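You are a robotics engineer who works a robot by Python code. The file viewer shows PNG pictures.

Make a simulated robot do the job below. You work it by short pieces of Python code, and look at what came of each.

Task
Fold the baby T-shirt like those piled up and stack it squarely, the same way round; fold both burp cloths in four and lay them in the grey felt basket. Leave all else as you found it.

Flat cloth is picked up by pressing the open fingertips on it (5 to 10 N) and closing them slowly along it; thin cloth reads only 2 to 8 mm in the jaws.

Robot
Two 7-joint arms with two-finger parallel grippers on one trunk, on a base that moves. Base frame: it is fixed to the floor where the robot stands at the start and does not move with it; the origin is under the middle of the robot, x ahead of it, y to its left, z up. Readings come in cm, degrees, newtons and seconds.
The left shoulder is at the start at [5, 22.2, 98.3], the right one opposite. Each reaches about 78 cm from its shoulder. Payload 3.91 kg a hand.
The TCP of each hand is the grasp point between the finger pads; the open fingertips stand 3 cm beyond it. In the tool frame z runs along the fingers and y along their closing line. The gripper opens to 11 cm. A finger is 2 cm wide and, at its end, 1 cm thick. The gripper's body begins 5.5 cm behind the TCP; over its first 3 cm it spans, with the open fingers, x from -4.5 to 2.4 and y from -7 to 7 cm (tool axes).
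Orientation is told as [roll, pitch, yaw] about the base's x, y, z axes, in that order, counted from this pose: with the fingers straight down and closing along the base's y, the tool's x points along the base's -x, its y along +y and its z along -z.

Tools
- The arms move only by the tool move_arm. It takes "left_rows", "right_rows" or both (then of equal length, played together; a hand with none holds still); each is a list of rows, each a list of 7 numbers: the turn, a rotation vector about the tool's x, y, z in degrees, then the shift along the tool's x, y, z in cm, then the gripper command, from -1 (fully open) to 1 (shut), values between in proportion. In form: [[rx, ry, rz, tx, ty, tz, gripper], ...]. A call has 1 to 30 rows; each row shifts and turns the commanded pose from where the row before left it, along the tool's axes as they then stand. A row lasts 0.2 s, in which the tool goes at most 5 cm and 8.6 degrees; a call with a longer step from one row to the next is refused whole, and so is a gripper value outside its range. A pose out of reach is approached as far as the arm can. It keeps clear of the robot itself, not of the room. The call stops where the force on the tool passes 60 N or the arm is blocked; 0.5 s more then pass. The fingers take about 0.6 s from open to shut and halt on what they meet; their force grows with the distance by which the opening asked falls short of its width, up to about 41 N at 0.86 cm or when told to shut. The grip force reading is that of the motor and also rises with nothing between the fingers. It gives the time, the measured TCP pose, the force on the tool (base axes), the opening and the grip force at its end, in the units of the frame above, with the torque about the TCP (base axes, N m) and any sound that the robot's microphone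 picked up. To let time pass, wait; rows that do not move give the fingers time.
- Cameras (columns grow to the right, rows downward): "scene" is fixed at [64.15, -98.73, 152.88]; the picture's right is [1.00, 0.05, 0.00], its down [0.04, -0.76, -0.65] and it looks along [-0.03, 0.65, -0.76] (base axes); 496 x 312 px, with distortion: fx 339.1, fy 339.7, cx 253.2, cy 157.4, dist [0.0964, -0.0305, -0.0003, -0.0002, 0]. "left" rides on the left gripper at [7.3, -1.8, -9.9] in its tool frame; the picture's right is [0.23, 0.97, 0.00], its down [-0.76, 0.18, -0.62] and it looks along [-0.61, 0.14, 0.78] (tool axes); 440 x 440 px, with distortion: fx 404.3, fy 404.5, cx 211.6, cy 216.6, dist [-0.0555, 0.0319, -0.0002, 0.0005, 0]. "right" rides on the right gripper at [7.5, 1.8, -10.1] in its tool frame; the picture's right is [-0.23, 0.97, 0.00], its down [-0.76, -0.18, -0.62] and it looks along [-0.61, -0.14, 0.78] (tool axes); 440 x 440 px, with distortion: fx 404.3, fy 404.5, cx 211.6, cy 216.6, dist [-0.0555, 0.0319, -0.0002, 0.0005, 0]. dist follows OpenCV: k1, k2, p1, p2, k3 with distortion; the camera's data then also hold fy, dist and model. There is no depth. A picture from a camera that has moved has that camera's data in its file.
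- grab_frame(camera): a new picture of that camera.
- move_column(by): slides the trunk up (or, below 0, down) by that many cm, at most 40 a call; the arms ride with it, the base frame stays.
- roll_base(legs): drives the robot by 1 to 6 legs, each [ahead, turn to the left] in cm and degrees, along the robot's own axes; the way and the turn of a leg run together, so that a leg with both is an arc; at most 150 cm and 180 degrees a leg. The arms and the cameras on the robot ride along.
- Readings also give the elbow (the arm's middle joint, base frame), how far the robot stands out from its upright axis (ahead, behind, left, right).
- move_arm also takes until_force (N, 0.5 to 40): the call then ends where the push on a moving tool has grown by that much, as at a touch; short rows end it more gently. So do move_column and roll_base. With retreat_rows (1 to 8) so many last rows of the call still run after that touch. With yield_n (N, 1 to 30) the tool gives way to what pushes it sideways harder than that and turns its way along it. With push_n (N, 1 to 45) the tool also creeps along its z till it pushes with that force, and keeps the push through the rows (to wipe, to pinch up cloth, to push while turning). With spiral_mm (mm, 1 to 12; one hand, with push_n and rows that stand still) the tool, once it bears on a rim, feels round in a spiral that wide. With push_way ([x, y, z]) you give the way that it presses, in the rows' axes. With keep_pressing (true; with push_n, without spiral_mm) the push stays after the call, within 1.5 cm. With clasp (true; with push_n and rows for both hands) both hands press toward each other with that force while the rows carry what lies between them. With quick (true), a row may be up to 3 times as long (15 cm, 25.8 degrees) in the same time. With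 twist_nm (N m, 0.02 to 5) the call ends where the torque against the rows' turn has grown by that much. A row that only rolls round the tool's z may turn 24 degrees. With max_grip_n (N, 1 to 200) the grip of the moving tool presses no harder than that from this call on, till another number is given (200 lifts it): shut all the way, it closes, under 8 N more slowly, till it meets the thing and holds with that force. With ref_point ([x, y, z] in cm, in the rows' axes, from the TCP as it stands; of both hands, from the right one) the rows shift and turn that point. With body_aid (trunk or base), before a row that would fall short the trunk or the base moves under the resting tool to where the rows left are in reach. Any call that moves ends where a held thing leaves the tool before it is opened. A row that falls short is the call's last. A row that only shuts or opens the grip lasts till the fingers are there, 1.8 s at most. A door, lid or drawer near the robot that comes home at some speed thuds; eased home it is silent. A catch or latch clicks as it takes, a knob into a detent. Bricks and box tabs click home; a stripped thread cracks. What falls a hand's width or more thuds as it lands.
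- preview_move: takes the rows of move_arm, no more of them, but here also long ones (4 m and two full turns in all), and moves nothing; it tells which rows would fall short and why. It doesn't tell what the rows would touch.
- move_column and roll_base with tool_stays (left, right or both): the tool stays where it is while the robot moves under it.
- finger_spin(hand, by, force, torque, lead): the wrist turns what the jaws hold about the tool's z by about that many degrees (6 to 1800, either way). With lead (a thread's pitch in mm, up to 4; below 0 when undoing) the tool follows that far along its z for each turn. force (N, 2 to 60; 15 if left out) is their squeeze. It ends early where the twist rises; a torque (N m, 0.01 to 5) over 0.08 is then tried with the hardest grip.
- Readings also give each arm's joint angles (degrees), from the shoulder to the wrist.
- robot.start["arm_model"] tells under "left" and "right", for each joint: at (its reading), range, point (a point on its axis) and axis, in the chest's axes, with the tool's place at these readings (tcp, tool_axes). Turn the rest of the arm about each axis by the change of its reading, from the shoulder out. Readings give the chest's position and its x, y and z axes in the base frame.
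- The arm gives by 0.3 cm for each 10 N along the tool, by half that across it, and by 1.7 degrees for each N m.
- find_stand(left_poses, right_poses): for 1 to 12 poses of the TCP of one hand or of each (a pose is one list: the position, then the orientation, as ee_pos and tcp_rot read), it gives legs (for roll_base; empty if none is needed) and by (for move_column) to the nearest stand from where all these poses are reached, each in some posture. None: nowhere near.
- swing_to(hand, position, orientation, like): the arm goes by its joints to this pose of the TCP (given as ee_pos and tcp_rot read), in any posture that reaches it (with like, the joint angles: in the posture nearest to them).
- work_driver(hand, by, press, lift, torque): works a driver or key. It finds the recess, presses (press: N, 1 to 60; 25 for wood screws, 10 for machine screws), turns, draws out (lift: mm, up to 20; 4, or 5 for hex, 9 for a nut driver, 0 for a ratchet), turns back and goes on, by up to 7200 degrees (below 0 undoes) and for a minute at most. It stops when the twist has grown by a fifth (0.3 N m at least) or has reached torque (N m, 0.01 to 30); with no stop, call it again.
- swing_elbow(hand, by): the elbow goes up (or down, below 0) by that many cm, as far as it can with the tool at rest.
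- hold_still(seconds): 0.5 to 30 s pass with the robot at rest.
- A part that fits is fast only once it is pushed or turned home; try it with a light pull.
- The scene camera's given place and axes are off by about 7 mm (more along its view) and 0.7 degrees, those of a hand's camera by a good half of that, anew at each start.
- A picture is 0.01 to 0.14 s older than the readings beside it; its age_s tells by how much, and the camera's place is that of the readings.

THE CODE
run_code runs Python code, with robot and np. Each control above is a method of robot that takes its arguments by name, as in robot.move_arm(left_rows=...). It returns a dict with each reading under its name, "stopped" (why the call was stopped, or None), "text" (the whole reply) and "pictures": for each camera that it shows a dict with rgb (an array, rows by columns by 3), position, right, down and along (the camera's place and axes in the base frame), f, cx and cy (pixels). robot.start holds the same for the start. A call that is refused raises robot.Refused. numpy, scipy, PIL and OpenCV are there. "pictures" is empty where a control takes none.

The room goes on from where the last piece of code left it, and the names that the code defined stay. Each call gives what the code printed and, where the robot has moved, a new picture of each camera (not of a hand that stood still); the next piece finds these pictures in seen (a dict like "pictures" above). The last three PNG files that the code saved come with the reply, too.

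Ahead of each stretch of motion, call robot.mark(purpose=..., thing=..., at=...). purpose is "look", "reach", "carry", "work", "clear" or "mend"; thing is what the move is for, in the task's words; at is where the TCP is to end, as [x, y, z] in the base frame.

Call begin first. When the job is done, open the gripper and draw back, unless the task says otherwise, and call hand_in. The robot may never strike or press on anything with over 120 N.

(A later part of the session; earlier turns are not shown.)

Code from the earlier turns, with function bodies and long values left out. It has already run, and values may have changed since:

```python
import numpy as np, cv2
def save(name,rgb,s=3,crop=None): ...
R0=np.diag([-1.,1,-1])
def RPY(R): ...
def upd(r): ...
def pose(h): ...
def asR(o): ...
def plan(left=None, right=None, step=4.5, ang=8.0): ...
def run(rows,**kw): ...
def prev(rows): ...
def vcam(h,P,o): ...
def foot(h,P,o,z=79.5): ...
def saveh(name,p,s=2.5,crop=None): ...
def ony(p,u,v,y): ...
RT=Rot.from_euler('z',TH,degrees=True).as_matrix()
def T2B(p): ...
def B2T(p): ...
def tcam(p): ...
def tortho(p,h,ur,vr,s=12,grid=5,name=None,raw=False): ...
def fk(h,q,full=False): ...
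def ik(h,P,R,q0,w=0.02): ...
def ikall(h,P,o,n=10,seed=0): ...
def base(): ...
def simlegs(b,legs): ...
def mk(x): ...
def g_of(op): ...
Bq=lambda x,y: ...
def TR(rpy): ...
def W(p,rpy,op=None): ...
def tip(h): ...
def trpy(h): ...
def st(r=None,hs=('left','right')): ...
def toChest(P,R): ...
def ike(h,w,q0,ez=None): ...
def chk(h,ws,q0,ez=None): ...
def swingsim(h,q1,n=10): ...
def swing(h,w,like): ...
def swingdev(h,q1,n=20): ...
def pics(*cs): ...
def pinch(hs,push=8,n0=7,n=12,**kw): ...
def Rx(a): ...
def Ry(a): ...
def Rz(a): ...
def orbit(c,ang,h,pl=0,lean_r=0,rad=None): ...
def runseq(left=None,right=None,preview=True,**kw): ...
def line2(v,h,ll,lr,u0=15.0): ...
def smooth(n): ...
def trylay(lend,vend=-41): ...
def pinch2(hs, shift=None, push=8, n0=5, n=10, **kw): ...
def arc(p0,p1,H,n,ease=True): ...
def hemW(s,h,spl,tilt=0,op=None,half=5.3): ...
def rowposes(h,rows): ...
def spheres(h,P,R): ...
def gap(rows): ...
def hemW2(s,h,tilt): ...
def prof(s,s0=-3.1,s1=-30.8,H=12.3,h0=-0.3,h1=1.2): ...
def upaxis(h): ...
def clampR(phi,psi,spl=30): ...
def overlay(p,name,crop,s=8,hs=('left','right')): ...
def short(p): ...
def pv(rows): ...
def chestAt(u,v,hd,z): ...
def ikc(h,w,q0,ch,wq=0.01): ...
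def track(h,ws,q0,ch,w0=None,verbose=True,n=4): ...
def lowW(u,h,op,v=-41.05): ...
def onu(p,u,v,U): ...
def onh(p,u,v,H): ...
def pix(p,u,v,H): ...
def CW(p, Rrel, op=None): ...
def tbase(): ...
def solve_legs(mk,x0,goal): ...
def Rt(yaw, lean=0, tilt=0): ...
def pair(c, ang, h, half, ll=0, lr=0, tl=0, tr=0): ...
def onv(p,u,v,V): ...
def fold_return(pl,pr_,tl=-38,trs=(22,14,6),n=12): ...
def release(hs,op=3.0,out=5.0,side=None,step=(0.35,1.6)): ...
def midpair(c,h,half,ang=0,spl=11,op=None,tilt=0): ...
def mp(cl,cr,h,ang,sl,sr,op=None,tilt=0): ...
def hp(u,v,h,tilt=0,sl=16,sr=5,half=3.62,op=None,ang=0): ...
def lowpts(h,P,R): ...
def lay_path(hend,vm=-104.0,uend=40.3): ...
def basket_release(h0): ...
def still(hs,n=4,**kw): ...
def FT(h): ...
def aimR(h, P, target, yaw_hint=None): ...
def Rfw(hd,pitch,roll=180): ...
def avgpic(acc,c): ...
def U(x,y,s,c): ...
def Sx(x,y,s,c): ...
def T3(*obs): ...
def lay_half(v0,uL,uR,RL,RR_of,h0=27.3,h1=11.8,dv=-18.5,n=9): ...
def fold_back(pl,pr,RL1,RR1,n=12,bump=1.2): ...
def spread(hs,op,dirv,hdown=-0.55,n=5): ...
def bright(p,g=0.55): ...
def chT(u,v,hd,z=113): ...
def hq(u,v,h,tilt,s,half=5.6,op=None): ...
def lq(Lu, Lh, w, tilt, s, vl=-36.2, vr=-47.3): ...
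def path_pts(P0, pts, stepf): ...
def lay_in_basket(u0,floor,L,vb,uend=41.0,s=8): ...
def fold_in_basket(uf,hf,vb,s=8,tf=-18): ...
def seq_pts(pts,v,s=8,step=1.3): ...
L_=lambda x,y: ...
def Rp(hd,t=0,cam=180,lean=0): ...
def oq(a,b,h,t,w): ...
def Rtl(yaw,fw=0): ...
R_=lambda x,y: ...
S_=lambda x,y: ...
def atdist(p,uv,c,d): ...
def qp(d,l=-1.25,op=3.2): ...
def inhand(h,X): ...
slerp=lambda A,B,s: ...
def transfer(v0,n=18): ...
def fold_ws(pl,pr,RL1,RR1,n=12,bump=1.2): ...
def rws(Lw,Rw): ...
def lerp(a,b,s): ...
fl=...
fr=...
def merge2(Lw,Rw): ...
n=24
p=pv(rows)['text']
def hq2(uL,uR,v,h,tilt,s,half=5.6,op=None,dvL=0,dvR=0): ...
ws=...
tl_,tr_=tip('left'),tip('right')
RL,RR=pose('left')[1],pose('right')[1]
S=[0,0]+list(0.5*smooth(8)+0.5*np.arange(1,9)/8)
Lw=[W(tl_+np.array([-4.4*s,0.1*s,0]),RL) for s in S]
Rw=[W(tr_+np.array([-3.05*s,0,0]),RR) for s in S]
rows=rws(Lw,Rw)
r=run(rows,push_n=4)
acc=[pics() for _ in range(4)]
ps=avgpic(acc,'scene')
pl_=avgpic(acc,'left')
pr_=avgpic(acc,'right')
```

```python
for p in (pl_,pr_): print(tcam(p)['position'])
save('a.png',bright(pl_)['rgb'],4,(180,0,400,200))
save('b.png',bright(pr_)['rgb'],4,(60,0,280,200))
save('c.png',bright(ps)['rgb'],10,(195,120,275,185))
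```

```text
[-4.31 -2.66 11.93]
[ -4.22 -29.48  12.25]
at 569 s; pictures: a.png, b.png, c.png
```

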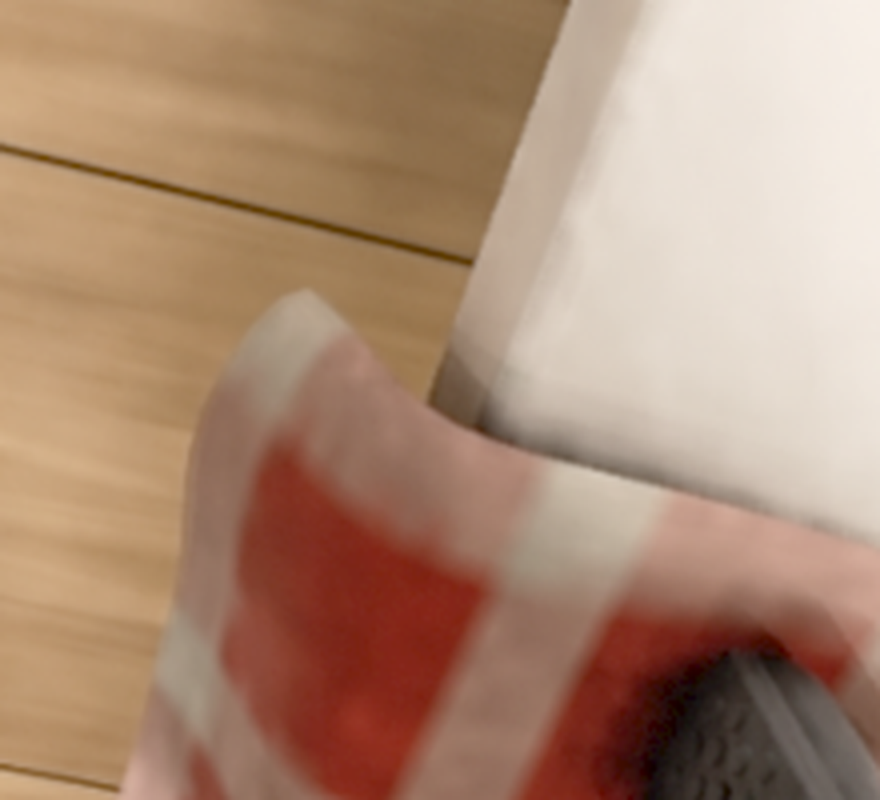

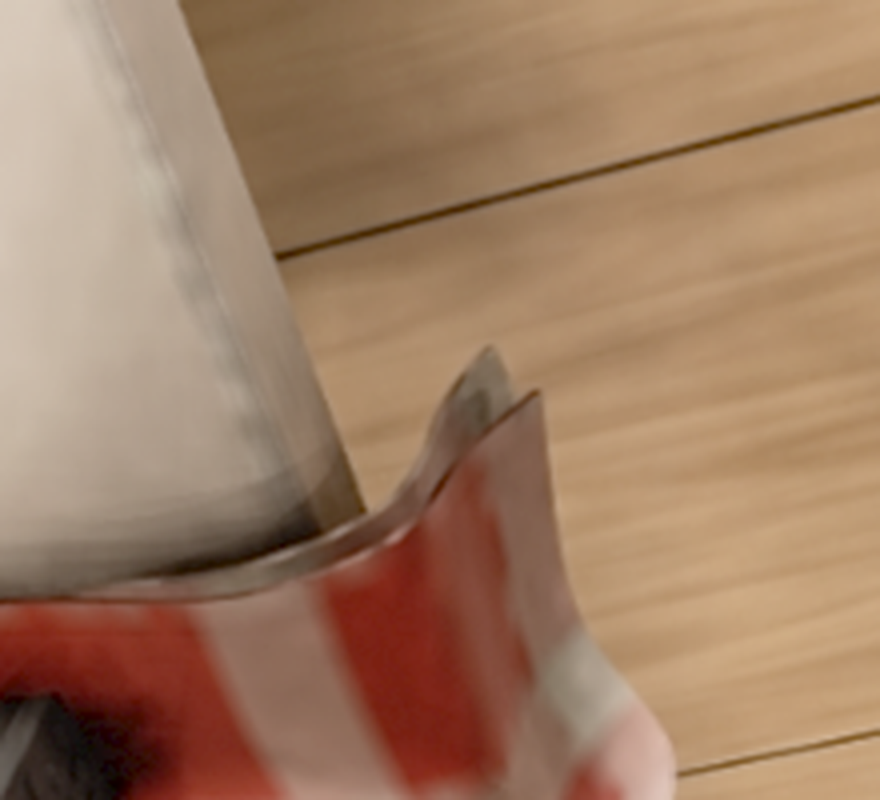

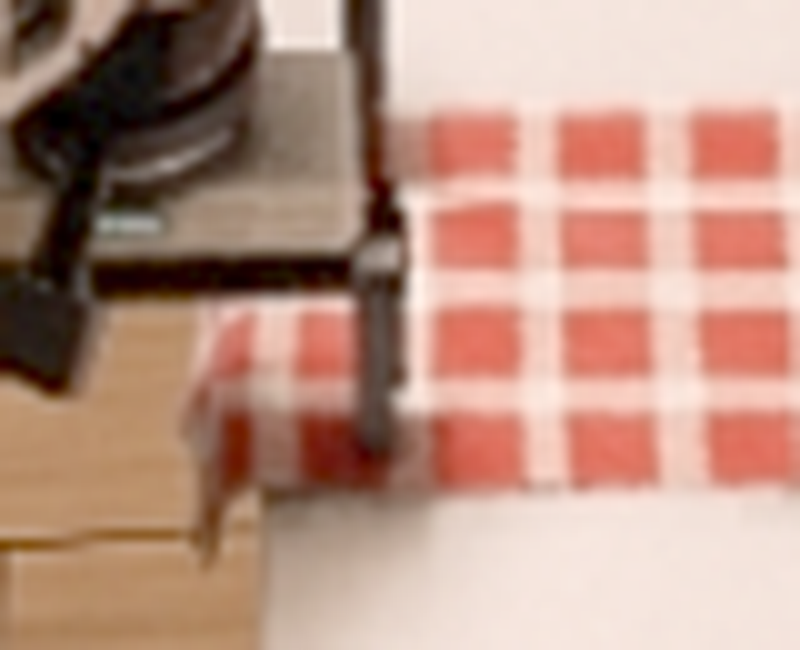

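```python
print(onh(pl_,*Sx(565,220,4,(180,0)),-0.9),onh(pl_,*Sx(490,220,4,(180,0)),-3.3))
print(onh(pr_,*Sx(205,250,4,(60,0)),-0.9),onh(pr_,*Sx(275,250,4,(60,0)),-3.3))
print('low corner R',T3((pr_,*Sx(490,345,4,(60,0))),(ps,*Sx(207,568,10,(195,120)))))
for H in(-2.5,-3,-3.5): print(H,onh(pl_,*Sx(305,288,4,(180,0)),H),onh(pr_,*Sx(490,345,4,(60,0)),H),onh(pr_,*Sx(540,390,4,(60,0)),H))
```

```text
[-0.42 -6.1  -0.9 ] [-0.36 -6.91 -3.3 ]
[ -0.38 -25.73  -0.9 ] [ -0.33 -24.88  -3.3 ]
low corner R (array([ -1.8 , -22.94,  -4.54]), [0.1, 0.1])
-2.5 [-1.96 -7.66 -2.5 ] [ -2.17 -23.79  -2.5 ] [ -2.52 -23.24  -2.5 ]
-3 [-1.88 -7.83 -3.  ] [ -2.1  -23.59  -3.  ] [ -2.46 -23.03  -3.  ]
-3.5 [-1.8 -8.  -3.5] [ -2.03 -23.4   -3.5 ] [ -2.4  -22.82  -3.5 ]
at 569 s; pictures: none, as the robot has not moved
```

```python
vl,vr=-10.05,-21.15
WP=[(-7.7,0.6,10.6,0,3),(-6.0,-4,10.6,-28,11),(-3.8,-6,10.2,-44,17),(-1.05,-5.5,9.4,-47,18),(0.1,-5.5,9.4,-47,18),(0.05,-4.9,9,-47,18),(-0.9,-4.25,8.4,-47,18),(-1.7,-3.3,7.6,-47,18),(-2.0,-2,6.4,-47,18),(-1.7,-0.6,5,-47,18)]
ws=[lq(*a,vl=vl,vr=vr) for a in WP]
rows=plan(left=[w[0] for w in ws],right=[w[1] for w in ws],step=[0.9,2.0,1.8,1.2,0.8,0.8,0.8,0.8,0.8,0.8],ang=7.0)
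print(len(rows['left_rows'])); p=pv(rows)['text']; print(p); gap(rows)
```

```text
23
every row is in reach
hand gap 2.1 (row 1), wall 39.1
at 569 s; pictures: scene
```

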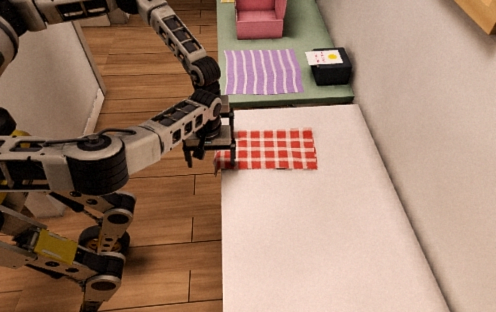

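```python
ops=np.linspace(0,11,111); gs=np.array([g_of(o) for o in ops])
ok=True
for (P,R),row in zip(rowposes('left',rows['left_rows']),rows['left_rows']):
    w=float(np.interp(-row[6],-gs,ops)); t=B2T(P+3*R[:,2]); y=RT.T@R[:,1]; y=y if y[0]>0 else -y
    up=t+y*w/2; lo=t-y*w/2
    print(round(w,1),up[[0,2]].round(2),lo[[0,2]].round(2))
    if up[2]<-0.3: ok=False
if ok:
    robot.mark(purpose='reach',thing='red burp cloth',at=[float(x) for x in ws[-1][0][0]])
    r=run(rows); st(r)
    acc=[pics() for _ in range(3)]
    ps=avgpic(acc,'scene');pl_=avgpic(acc,'left'); pr_=avgpic(acc,'right')
    saveh('a.png',bright(pl_),2); saveh('b.png',bright(pr_),2); save('c.png',bright(ps)['rgb'],8,(175,110,285,195))
```

```text
10.6 [ 2.69 -0.08] [-7.91  0.03]
10.6 [2.9 0.6] [-7.7  0.6]
10.6 [3.1  0.63] [-7.44 -0.4 ]
10.6 [3.25 0.7 ] [-7.14 -1.36]
10.6 [3.35 0.78] [-6.8  -2.29]
10.6 [3.38 0.87] [-6.42 -3.17]
10.6 [3.36 0.98] [-6. -4.]
10.5 [3.47 1.03] [-5.28 -4.72]
10.3 [3.53 1.06] [-4.54 -5.39]
10.2 [3.54 1.09] [-3.8 -6. ]
9.8 [4.45 1.23] [-2.42 -5.76]
9.4 [5.36 1.37] [-1.05 -5.5 ]
9.4 [5.94 1.37] [-0.48 -5.5 ]
9.4 [6.51 1.37] [ 0.1 -5.5]
9.0 [6.19 1.68] [ 0.05 -4.9 ]
8.7 [5.51 1.79] [-0.43 -4.58]
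8.4 [4.83 1.89] [-0.9  -4.25]
8.0 [4.16 2.08] [-1.3  -3.78]
7.6 [3.48 2.26] [-1.7 -3.3]
7.0 [2.92 2.47] [-1.85 -2.65]
6.4 [2.36 2.68] [-2. -2.]
5.7 [2.04 2.87] [-1.85 -1.3 ]
5.0 [1.71 3.06] [-1.7 -0.6]
t 573.9 stopped: None base [-53.15 -22.34] 0.8 chest z 112.81
  left tip [ -0.09 -10.09   0.94] rpy [  47.4  -12.3 -103.3] F [1.3, -0.9, -2.5] open 4.99 gf 0.0 q [49, 46, -71, 109, -154, 49, 154] elb [-32.  20.  18.]
  right tip [ -0.14 -21.17   0.88] rpy [-47.5 -12.5 103.2] F [1.7, 2.4, -0.6] open 5.03 gf 0.0 q [52, 24, -75, 101, -163, 62, 163] elb [-26. -55.  15.]
  > left joints allow a turn about the tool's z of: [360.0, -80.0]
  > right joints allow a turn about the tool's z of: [10.0, -360.0]
at 574 s; pictures: scene, right, left, a.png, b.png, c.png
```

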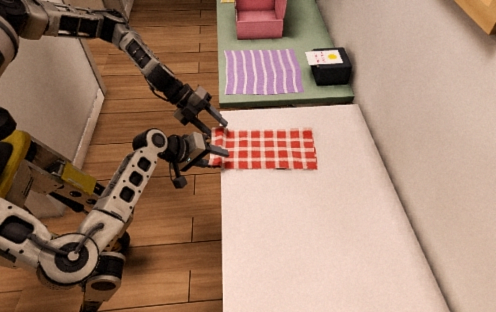

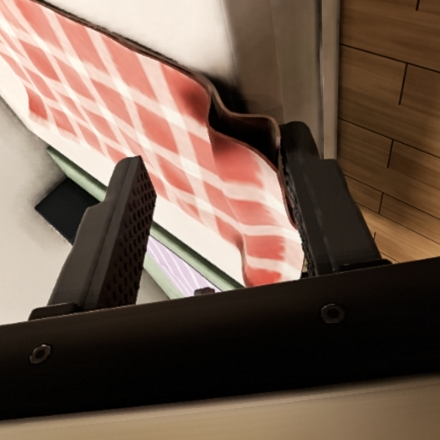

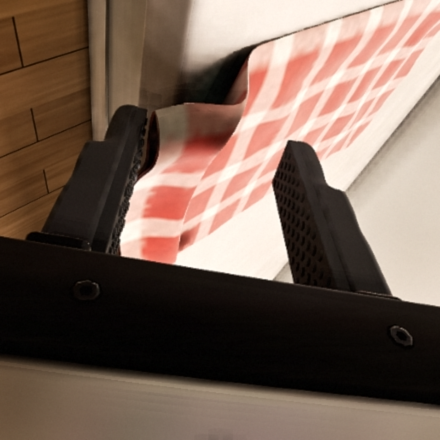

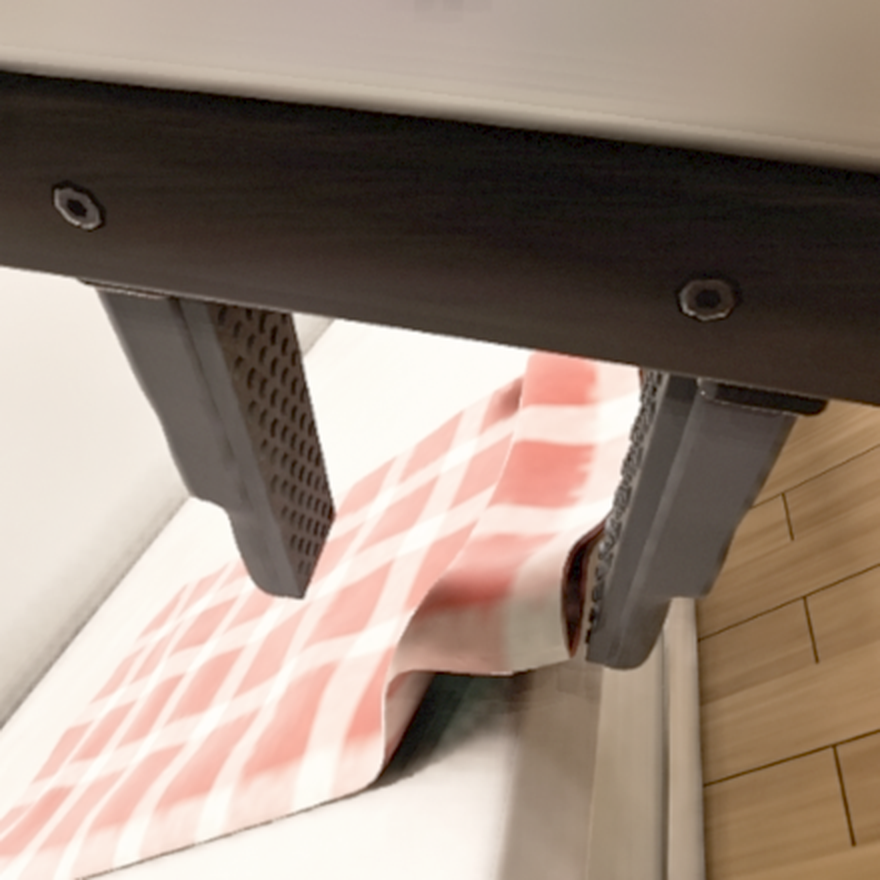

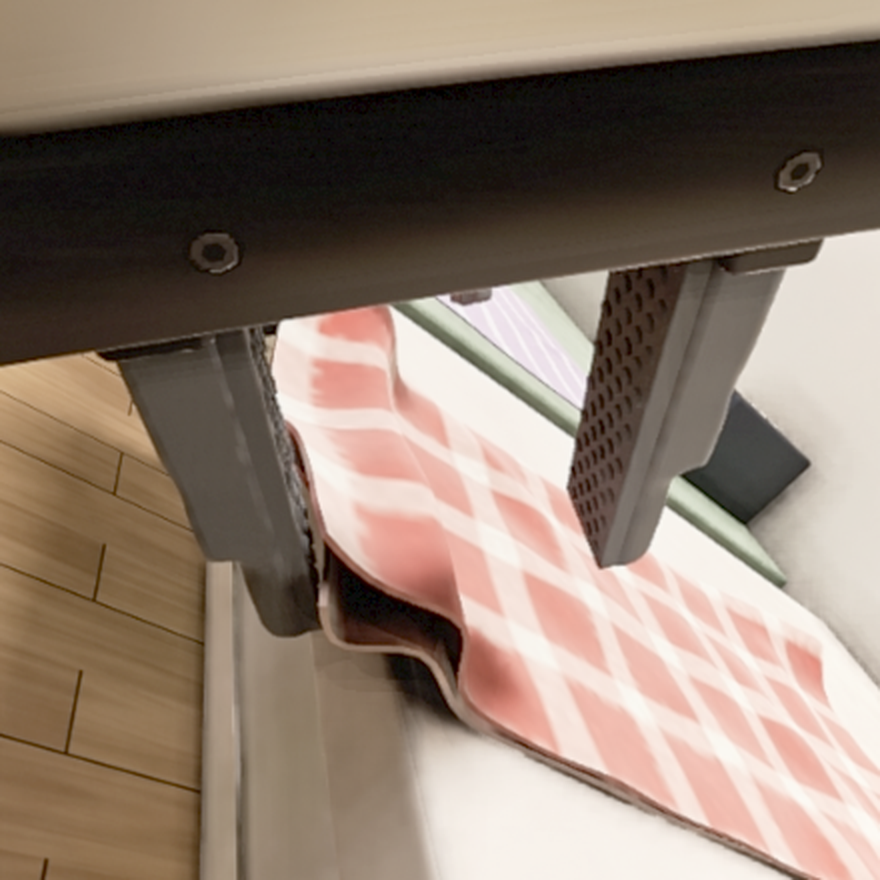

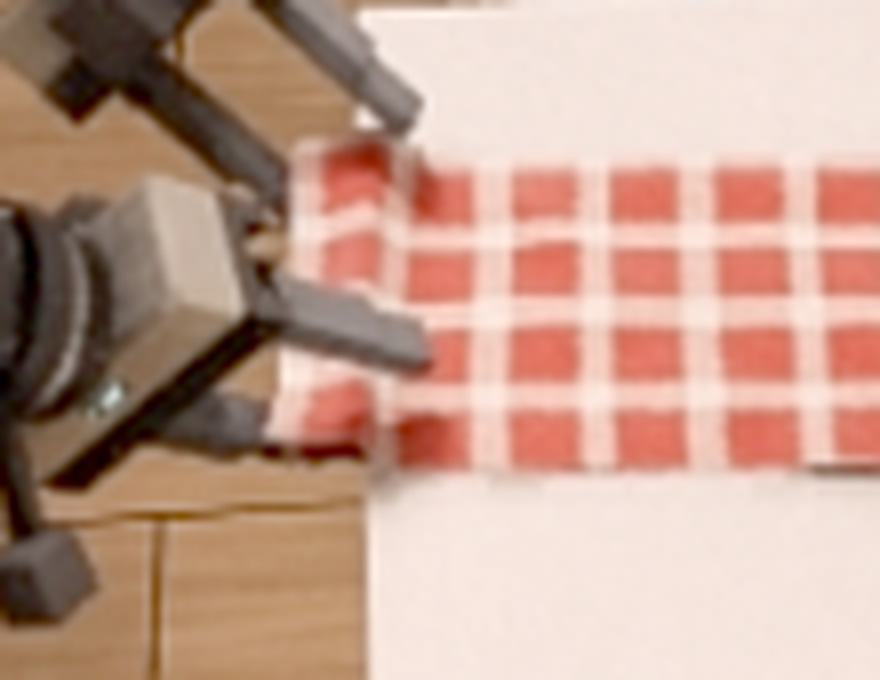

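```python
c=(0,0)
def inpad(h,X):
    P,R=pose(h); d=R.T@(T2B(X)-P); return d.round(2)
print('left profile')
for xy in [(372,788),(386,755),(388,685),(410,670),(480,673),(540,668),(572,655)]:
    X=onv(pl_,*U(*xy,2,c),-7.95); print(xy,X,inpad('left',X))
print('right lower layer')
for xy in [(490,735),(455,705),(430,665),(400,650),(345,645),(326,620),(325,590)]:
    X=onv(pr_,*U(*xy,2,c),-23.1); print(xy,X,inpad('right',X))
print('right top layer')
for xy in [(490,733),(460,690),(465,630),(440,610),(380,590),(335,555)]:
    X=onv(pr_,*U(*xy,2,c),-22.9); print(xy,X,inpad('right',X))
print(T3((pr_,*U(335,555,2,c)),(ps,*Sx(268,440,8,(175,110)))))
print(T3((pl_,*U(572,655,2,c)),(ps,*Sx(293,146,8,(175,110)))))
saveh('a.png',bright(pl_),5,(170,200,350,410)); saveh('b.png',bright(pr_),5,(100,190,280,400))
```

```text
left profile
(372, 788) [ 2.96 -7.95 -0.83] [3.09 0.84 5.59]
(386, 755) [ 1.99 -7.95 -0.24] [2.75 0.59 4.54]
(388, 685) [ 0.64 -7.95  1.07] [2.17 0.6  2.75]
(410, 670) [ 0.05 -7.95  1.15] [2.02 0.24 2.29]
(480, 673) [-0.93 -7.95  0.54] [ 1.93 -0.88  2.02]
(540, 668) [-1.84 -7.95  0.17] [ 1.8  -1.77  1.65]
(572, 655) [-2.44 -7.95  0.16] [ 1.67 -2.2   1.25]
right lower layer
(490, 735) [  1.69 -23.1   -0.86] [ 2.62 -0.02  4.8 ]
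(455, 705) [  0.51 -23.1   -0.54] [2.29 0.57 3.79]
(430, 665) [ -0.56 -23.1    0.01] [1.93 0.91 2.69]
(400, 650) [ -1.24 -23.1    0.04] [1.77 1.37 2.2 ]
(345, 645) [ -2.1  -23.1   -0.31] [1.65 2.21 1.84]
(326, 620) [ -2.69 -23.1   -0.02] [1.46 2.41 1.25]
(325, 590) [ -3.07 -23.1    0.47] [1.27 2.33 0.67]
right top layer
(490, 733) [  1.87 -22.9   -0.98] [ 2.49 -0.06  5.07]
(460, 690) [  0.53 -22.9   -0.36] [2.06 0.43 3.74]
(465, 630) [ -0.4 -22.9   0.8] [1.6  0.24 2.34]
(440, 610) [ -1.08 -22.9    0.93] [1.42 0.61 1.79]
(380, 590) [ -2.21 -22.9    0.77] [1.21 1.52 1.12]
(335, 555) [ -3.23 -22.9    0.96] [0.94 2.09 0.29]
(array([ -3.23, -22.94,   0.95]), [0.03, 0.03])
(array([-2.44, -7.94,  0.16]), [0.01, 0.01])
at 574 s; pictures: a.png, b.png
```

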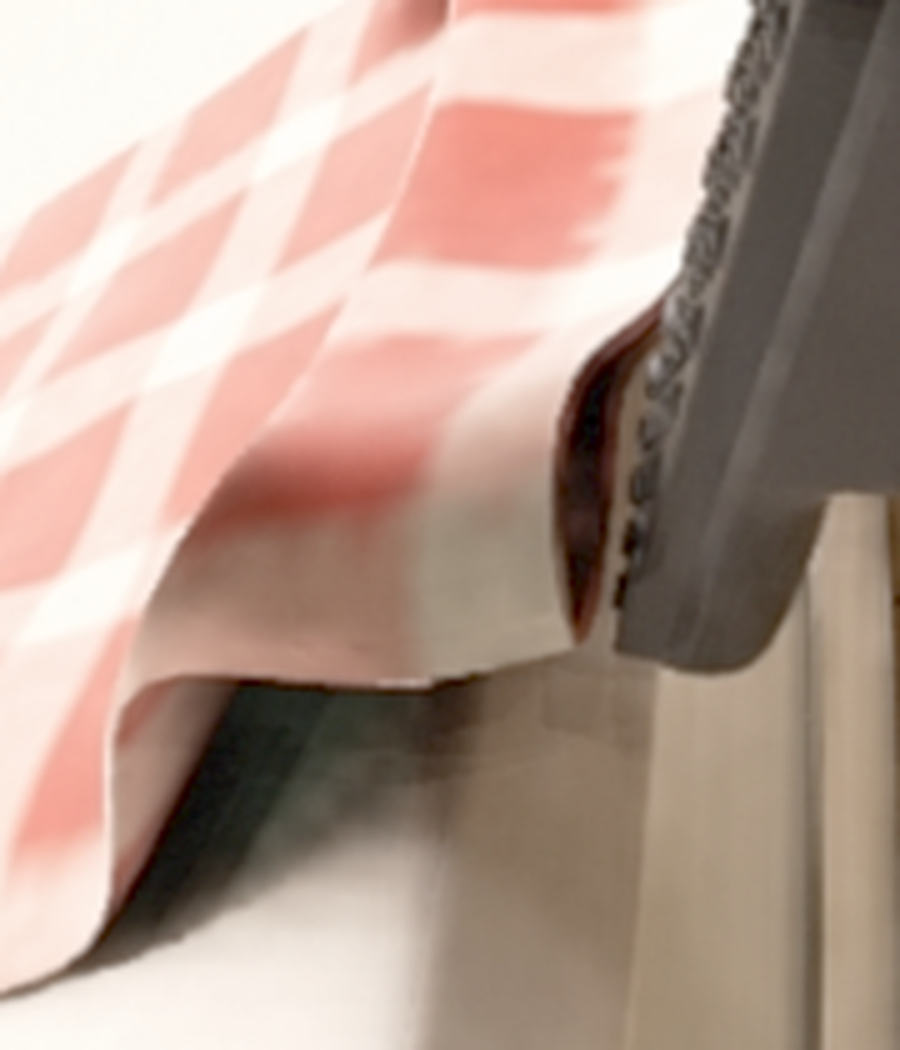

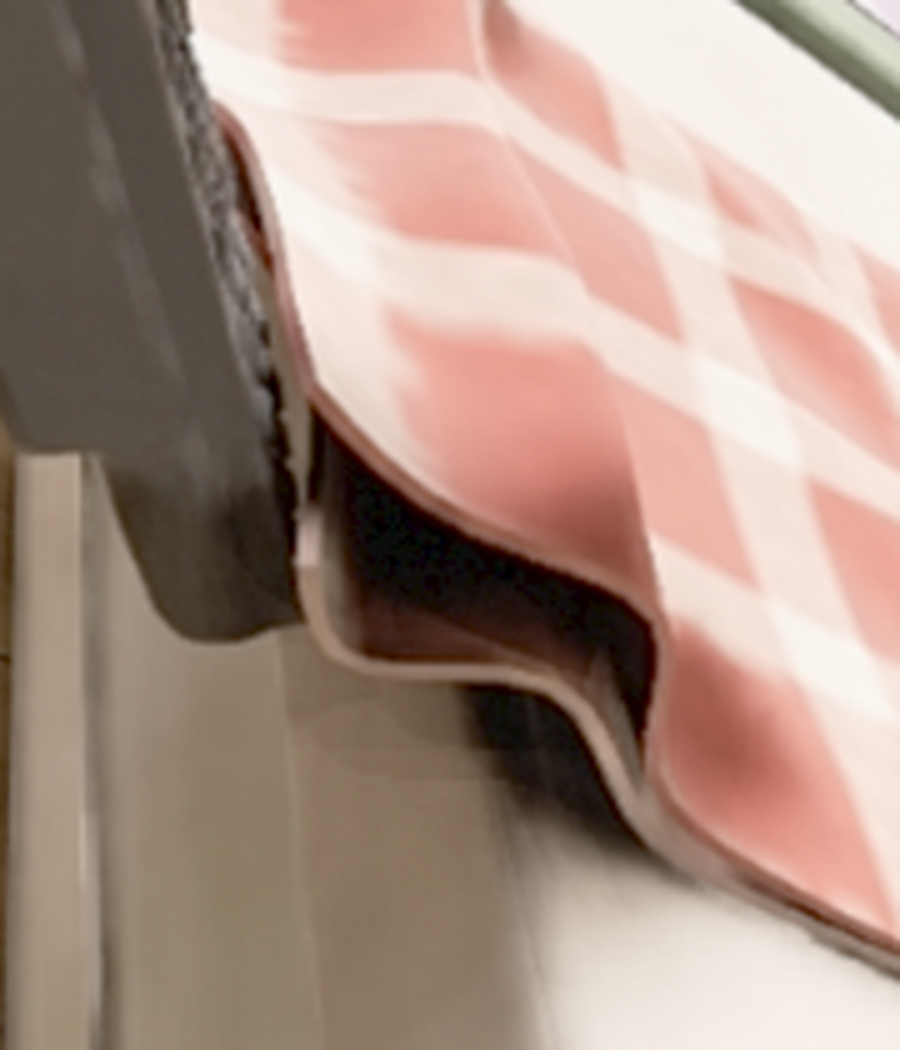

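```python
def lq2(aL,aR,w,tilt=-47,s=18): return lq(*aL,w,tilt,s,vl=vl,vr=vr)[0],lq(*aR,w,tilt,s,vl=vl,vr=vr)[1]
ws=[lq2((-2.0,-0.5),(-1.85,-0.55),4.65),lq2((-2.3,-0.35),(-2.05,-0.45),4.25),lq2((-2.5,-0.2),(-2.2,-0.35),3.8)]
rows=rws([w[0] for w in ws],[w[1] for w in ws])
robot.mark(purpose='reach',thing='red burp cloth',at=[float(x) for x in ws[-1][0][0]])
r=run(rows); st(r)
acc=[pics() for _ in range(3)]
ps=avgpic(acc,'scene');pl_=avgpic(acc,'left'); pr_=avgpic(acc,'right')
saveh('a.png',bright(pl_),4,(130,180,350,410)); saveh('b.png',bright(pr_),4,(100,170,330,400))
```

```text
t 574.9 stopped: None base [-53.15 -22.34] 0.8 chest z 112.84
  left tip [ -1.22 -10.04   1.24] rpy [  48.7  -12.  -103.2] F [0.9, 0.4, -2.0] open 3.82 gf 0.0 q [42, 46, -65, 112, -157, 51, 152] elb [-33.  20.  16.]
  right tip [ -0.91 -21.14   1.08] rpy [-48.3 -12.2 103.4] F [2.4, 0.1, 0.1] open 3.82 gf 0.0 q [58, 26, -84, 103, -164, 61, 172] elb [-24. -56.  17.]
  > left joints allow a turn about the tool's z of: [360.0, -80.0]
  > right joints allow a turn about the tool's z of: [0.0, -360.0]
at 575 s; pictures: scene, right, left, a.png, b.png
```

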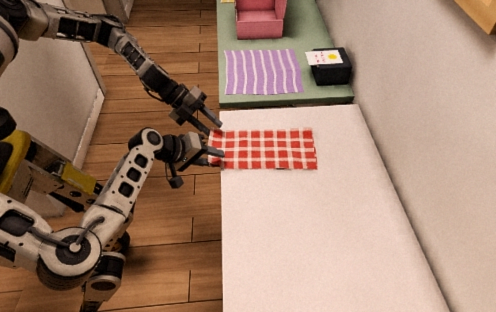

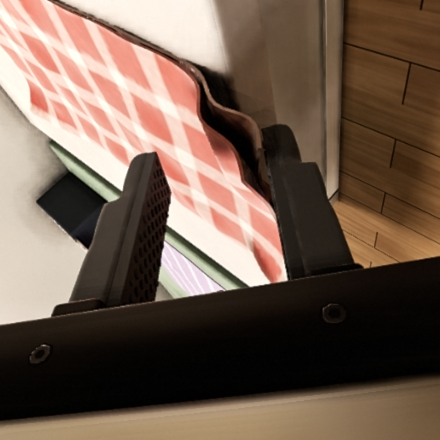

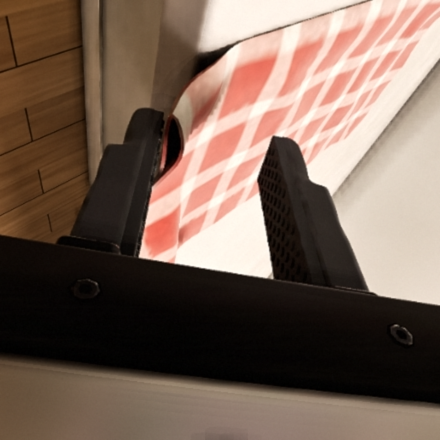

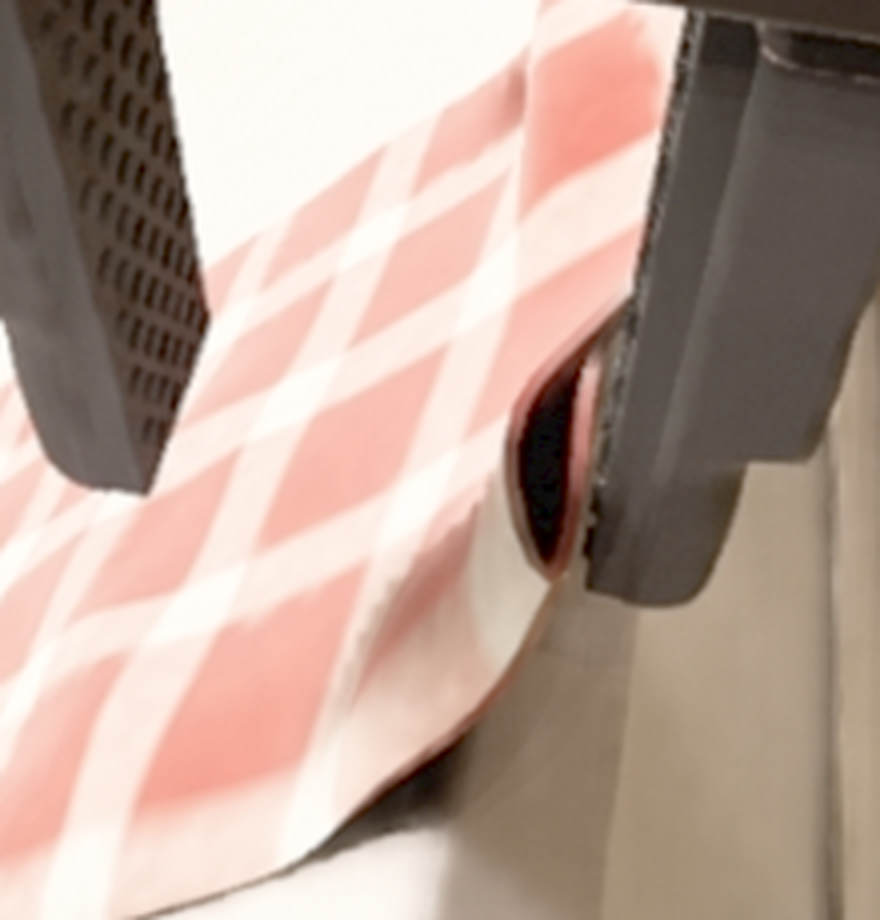

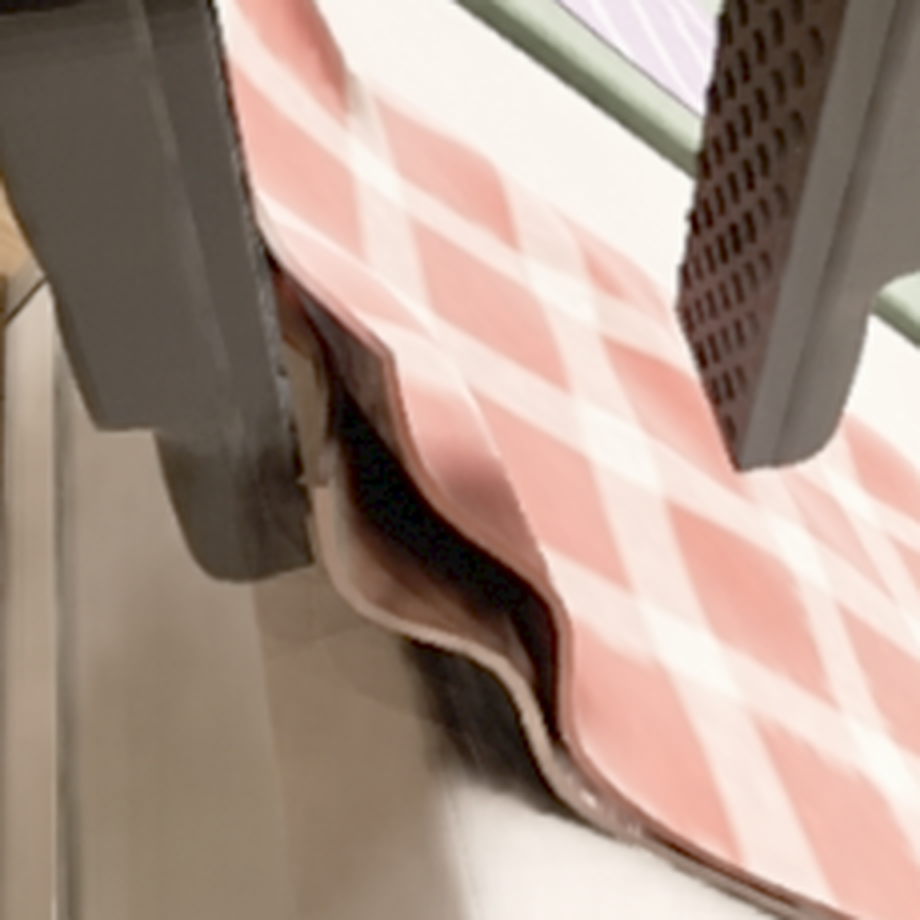

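```python
ws=[lq2((-2.45,-0.2),(-2.2,-0.3),2.6,-46,17.5),lq2((-2.45,-0.2),(-2.3,-0.25),1.4,-45,17)]
rows=rws([w[0] for w in ws],[w[1] for w in ws]); p=pv(rows)['text']; print(p)
for k in rows: rows[k].append([0,0,0,0,0,0,1.0])
if 'every row' in p:
    r=run(rows); st(r)
    acc=[pics() for _ in range(3)]
    ps=avgpic(acc,'scene');pl_=avgpic(acc,'left'); pr_=avgpic(acc,'right')
    saveh('a.png',bright(pl_),4,(130,180,350,410)); saveh('b.png',bright(pr_),4,(100,170,330,400)); save('c.png',bright(ps)['rgb'],8,(175,110,285,195))
```

```text
every row is in reach
t 576.4 stopped: None base [-53.15 -22.34] 0.8 chest z 112.72
  left tip [ -1.96 -10.03   0.25] rpy [  46.3  -11.9 -102.2] F [1.4, -1.7, -2.5] open 0.23 gf 41.0 q [42, 46, -66, 113, -156, 53, 153] elb [-33.  20.  16.]
  right tip [ -1.84 -21.17   0.23] rpy [-46.3 -11.9 102. ] F [2.2, 0.3, -0.7] open 0.27 gf 40.8 q [55, 25, -82, 104, -164, 64, 170] elb [-25. -55.  16.]
  > left joints allow a turn about the tool's z of: [360.0, -70.0]
  > right joints allow a turn about the tool's z of: [0.0, -360.0]
at 576 s; pictures: scene, right, left, a.png, b.png, c.png
```

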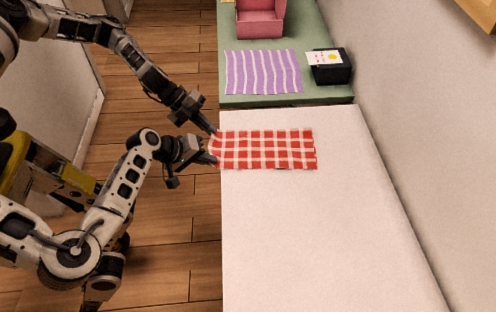

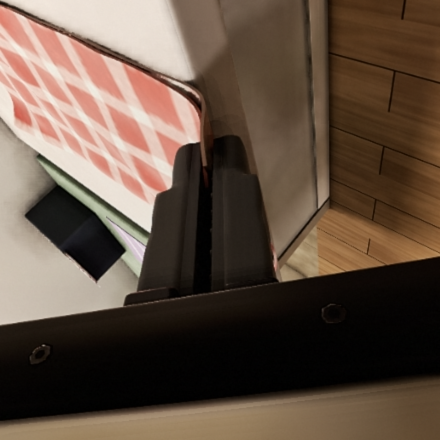

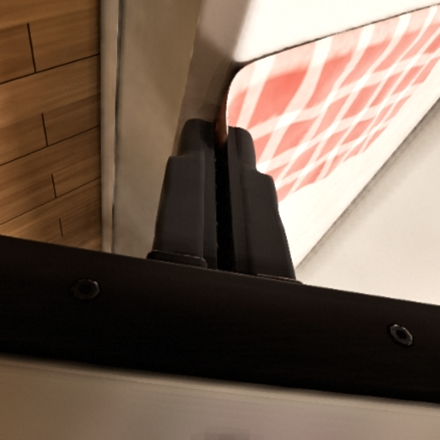

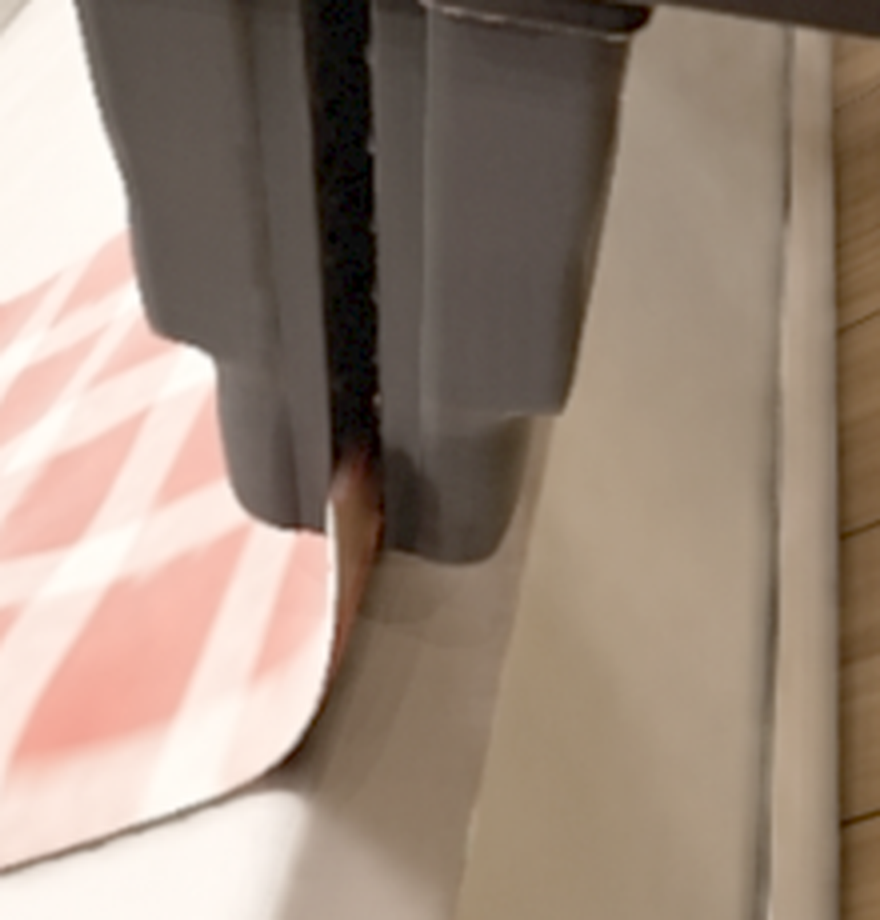

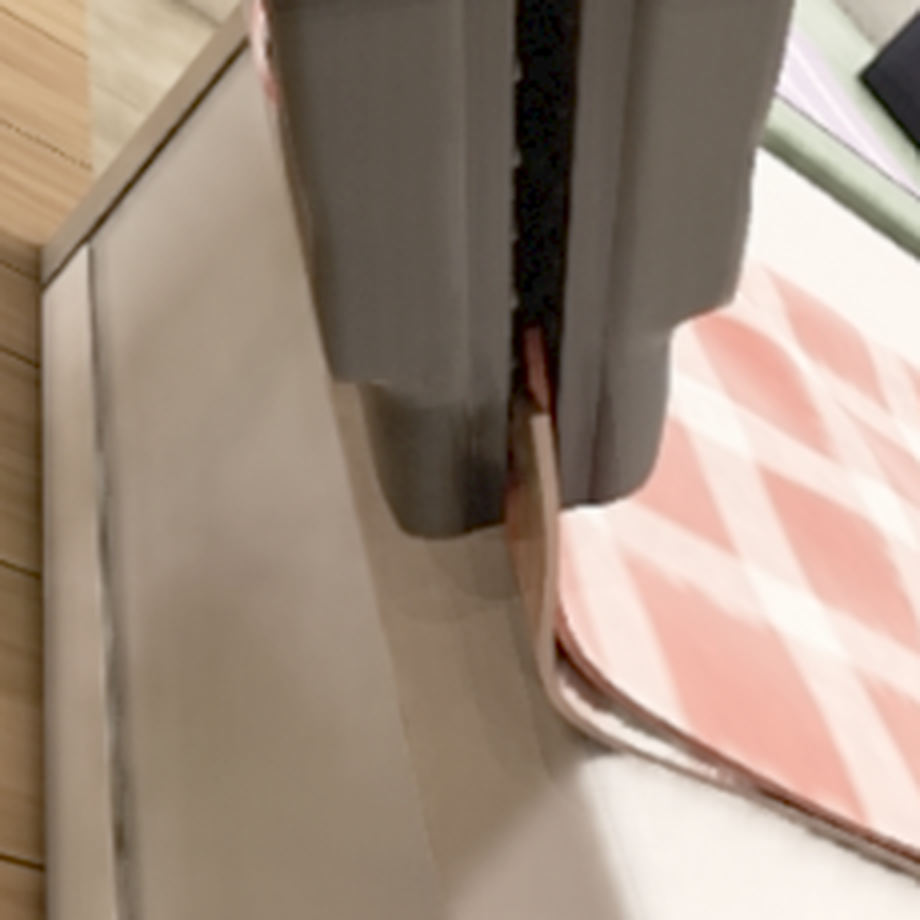

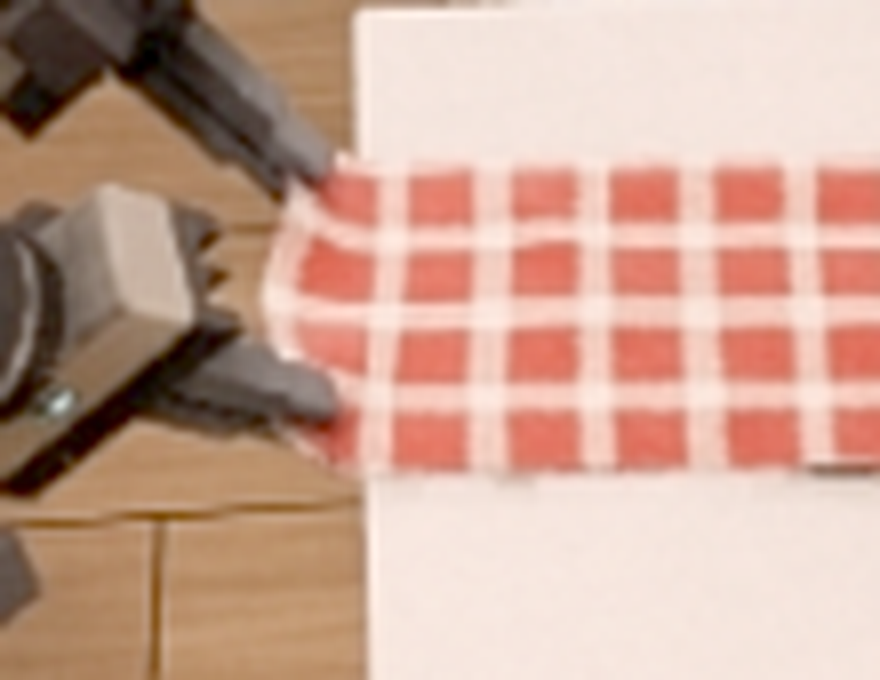

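```python
vm=-15.6
P=path_pts((-1.9,0.24,-45.5),[(-0.6,3,-44),(2.3,12,-36),(5.5,24,-26),(6.5,33,-22),(5,41,-20)],lambda x:np.interp(x,[0,0.1,0.3,0.8,1],[0.9,2.0,3.0,3.0,1.2]))
ws=[hq(q[0],vm,q[1],q[2],float(np.interp(q[1],[0,3,12,24,33],[17,16.5,13,9,8])),half=float(np.interp(q[1],[0,20],[5.57,5.7]))) for q in P]
rows=rws([w[0] for w in ws],[w[1] for w in ws]); p=pv(rows)['text']; print(len(ws),p); gap(rows)
if 'every row' in p:
    robot.mark(purpose='carry',thing='red burp cloth',at=[float(x) for x in ws[-1][0][0]])
    r=run(rows); st(r)
    acc=[pics() for _ in range(3)]
    ps=avgpic(acc,'scene');pl_=avgpic(acc,'left'); pr_=avgpic(acc,'right')
    saveh('a.png',bright(pl_),1.8); saveh('b.png',bright(pr_),1.8); save('c.png',bright(ps)['rgb'],5,(150,0,340,200))
```

```text
18 every row is in reach
hand gap 4.7 (row 16), wall 34.5
t 580.5 stopped: None base [-53.16 -22.34] 0.8 chest z 112.71
  left tip [ 5.11 -9.92 40.99] rpy [ 20.1  -7.6 -93. ] F [2.9, -0.7, -0.8] open 0.23 gf 40.8 q [111, 13, -59, 47, -104, 109, 122] elb [-21.   5.  43.]
  right tip [  4.95 -21.22  41.02] rpy [-20.5  -7.5  92.9] F [-0.2, 1.3, -1.5] open 0.27 gf 41.1 q [116, -10, -57, 26, -111, 104, 125] elb [-22. -38.  45.]
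  > left joints allow a turn about the tool's z of: [290.0, -50.0]
  > right joints allow a turn about the tool's z of: [50.0, -290.0]
at 581 s; pictures: scene, right, left, a.png, b.png, c.png
```

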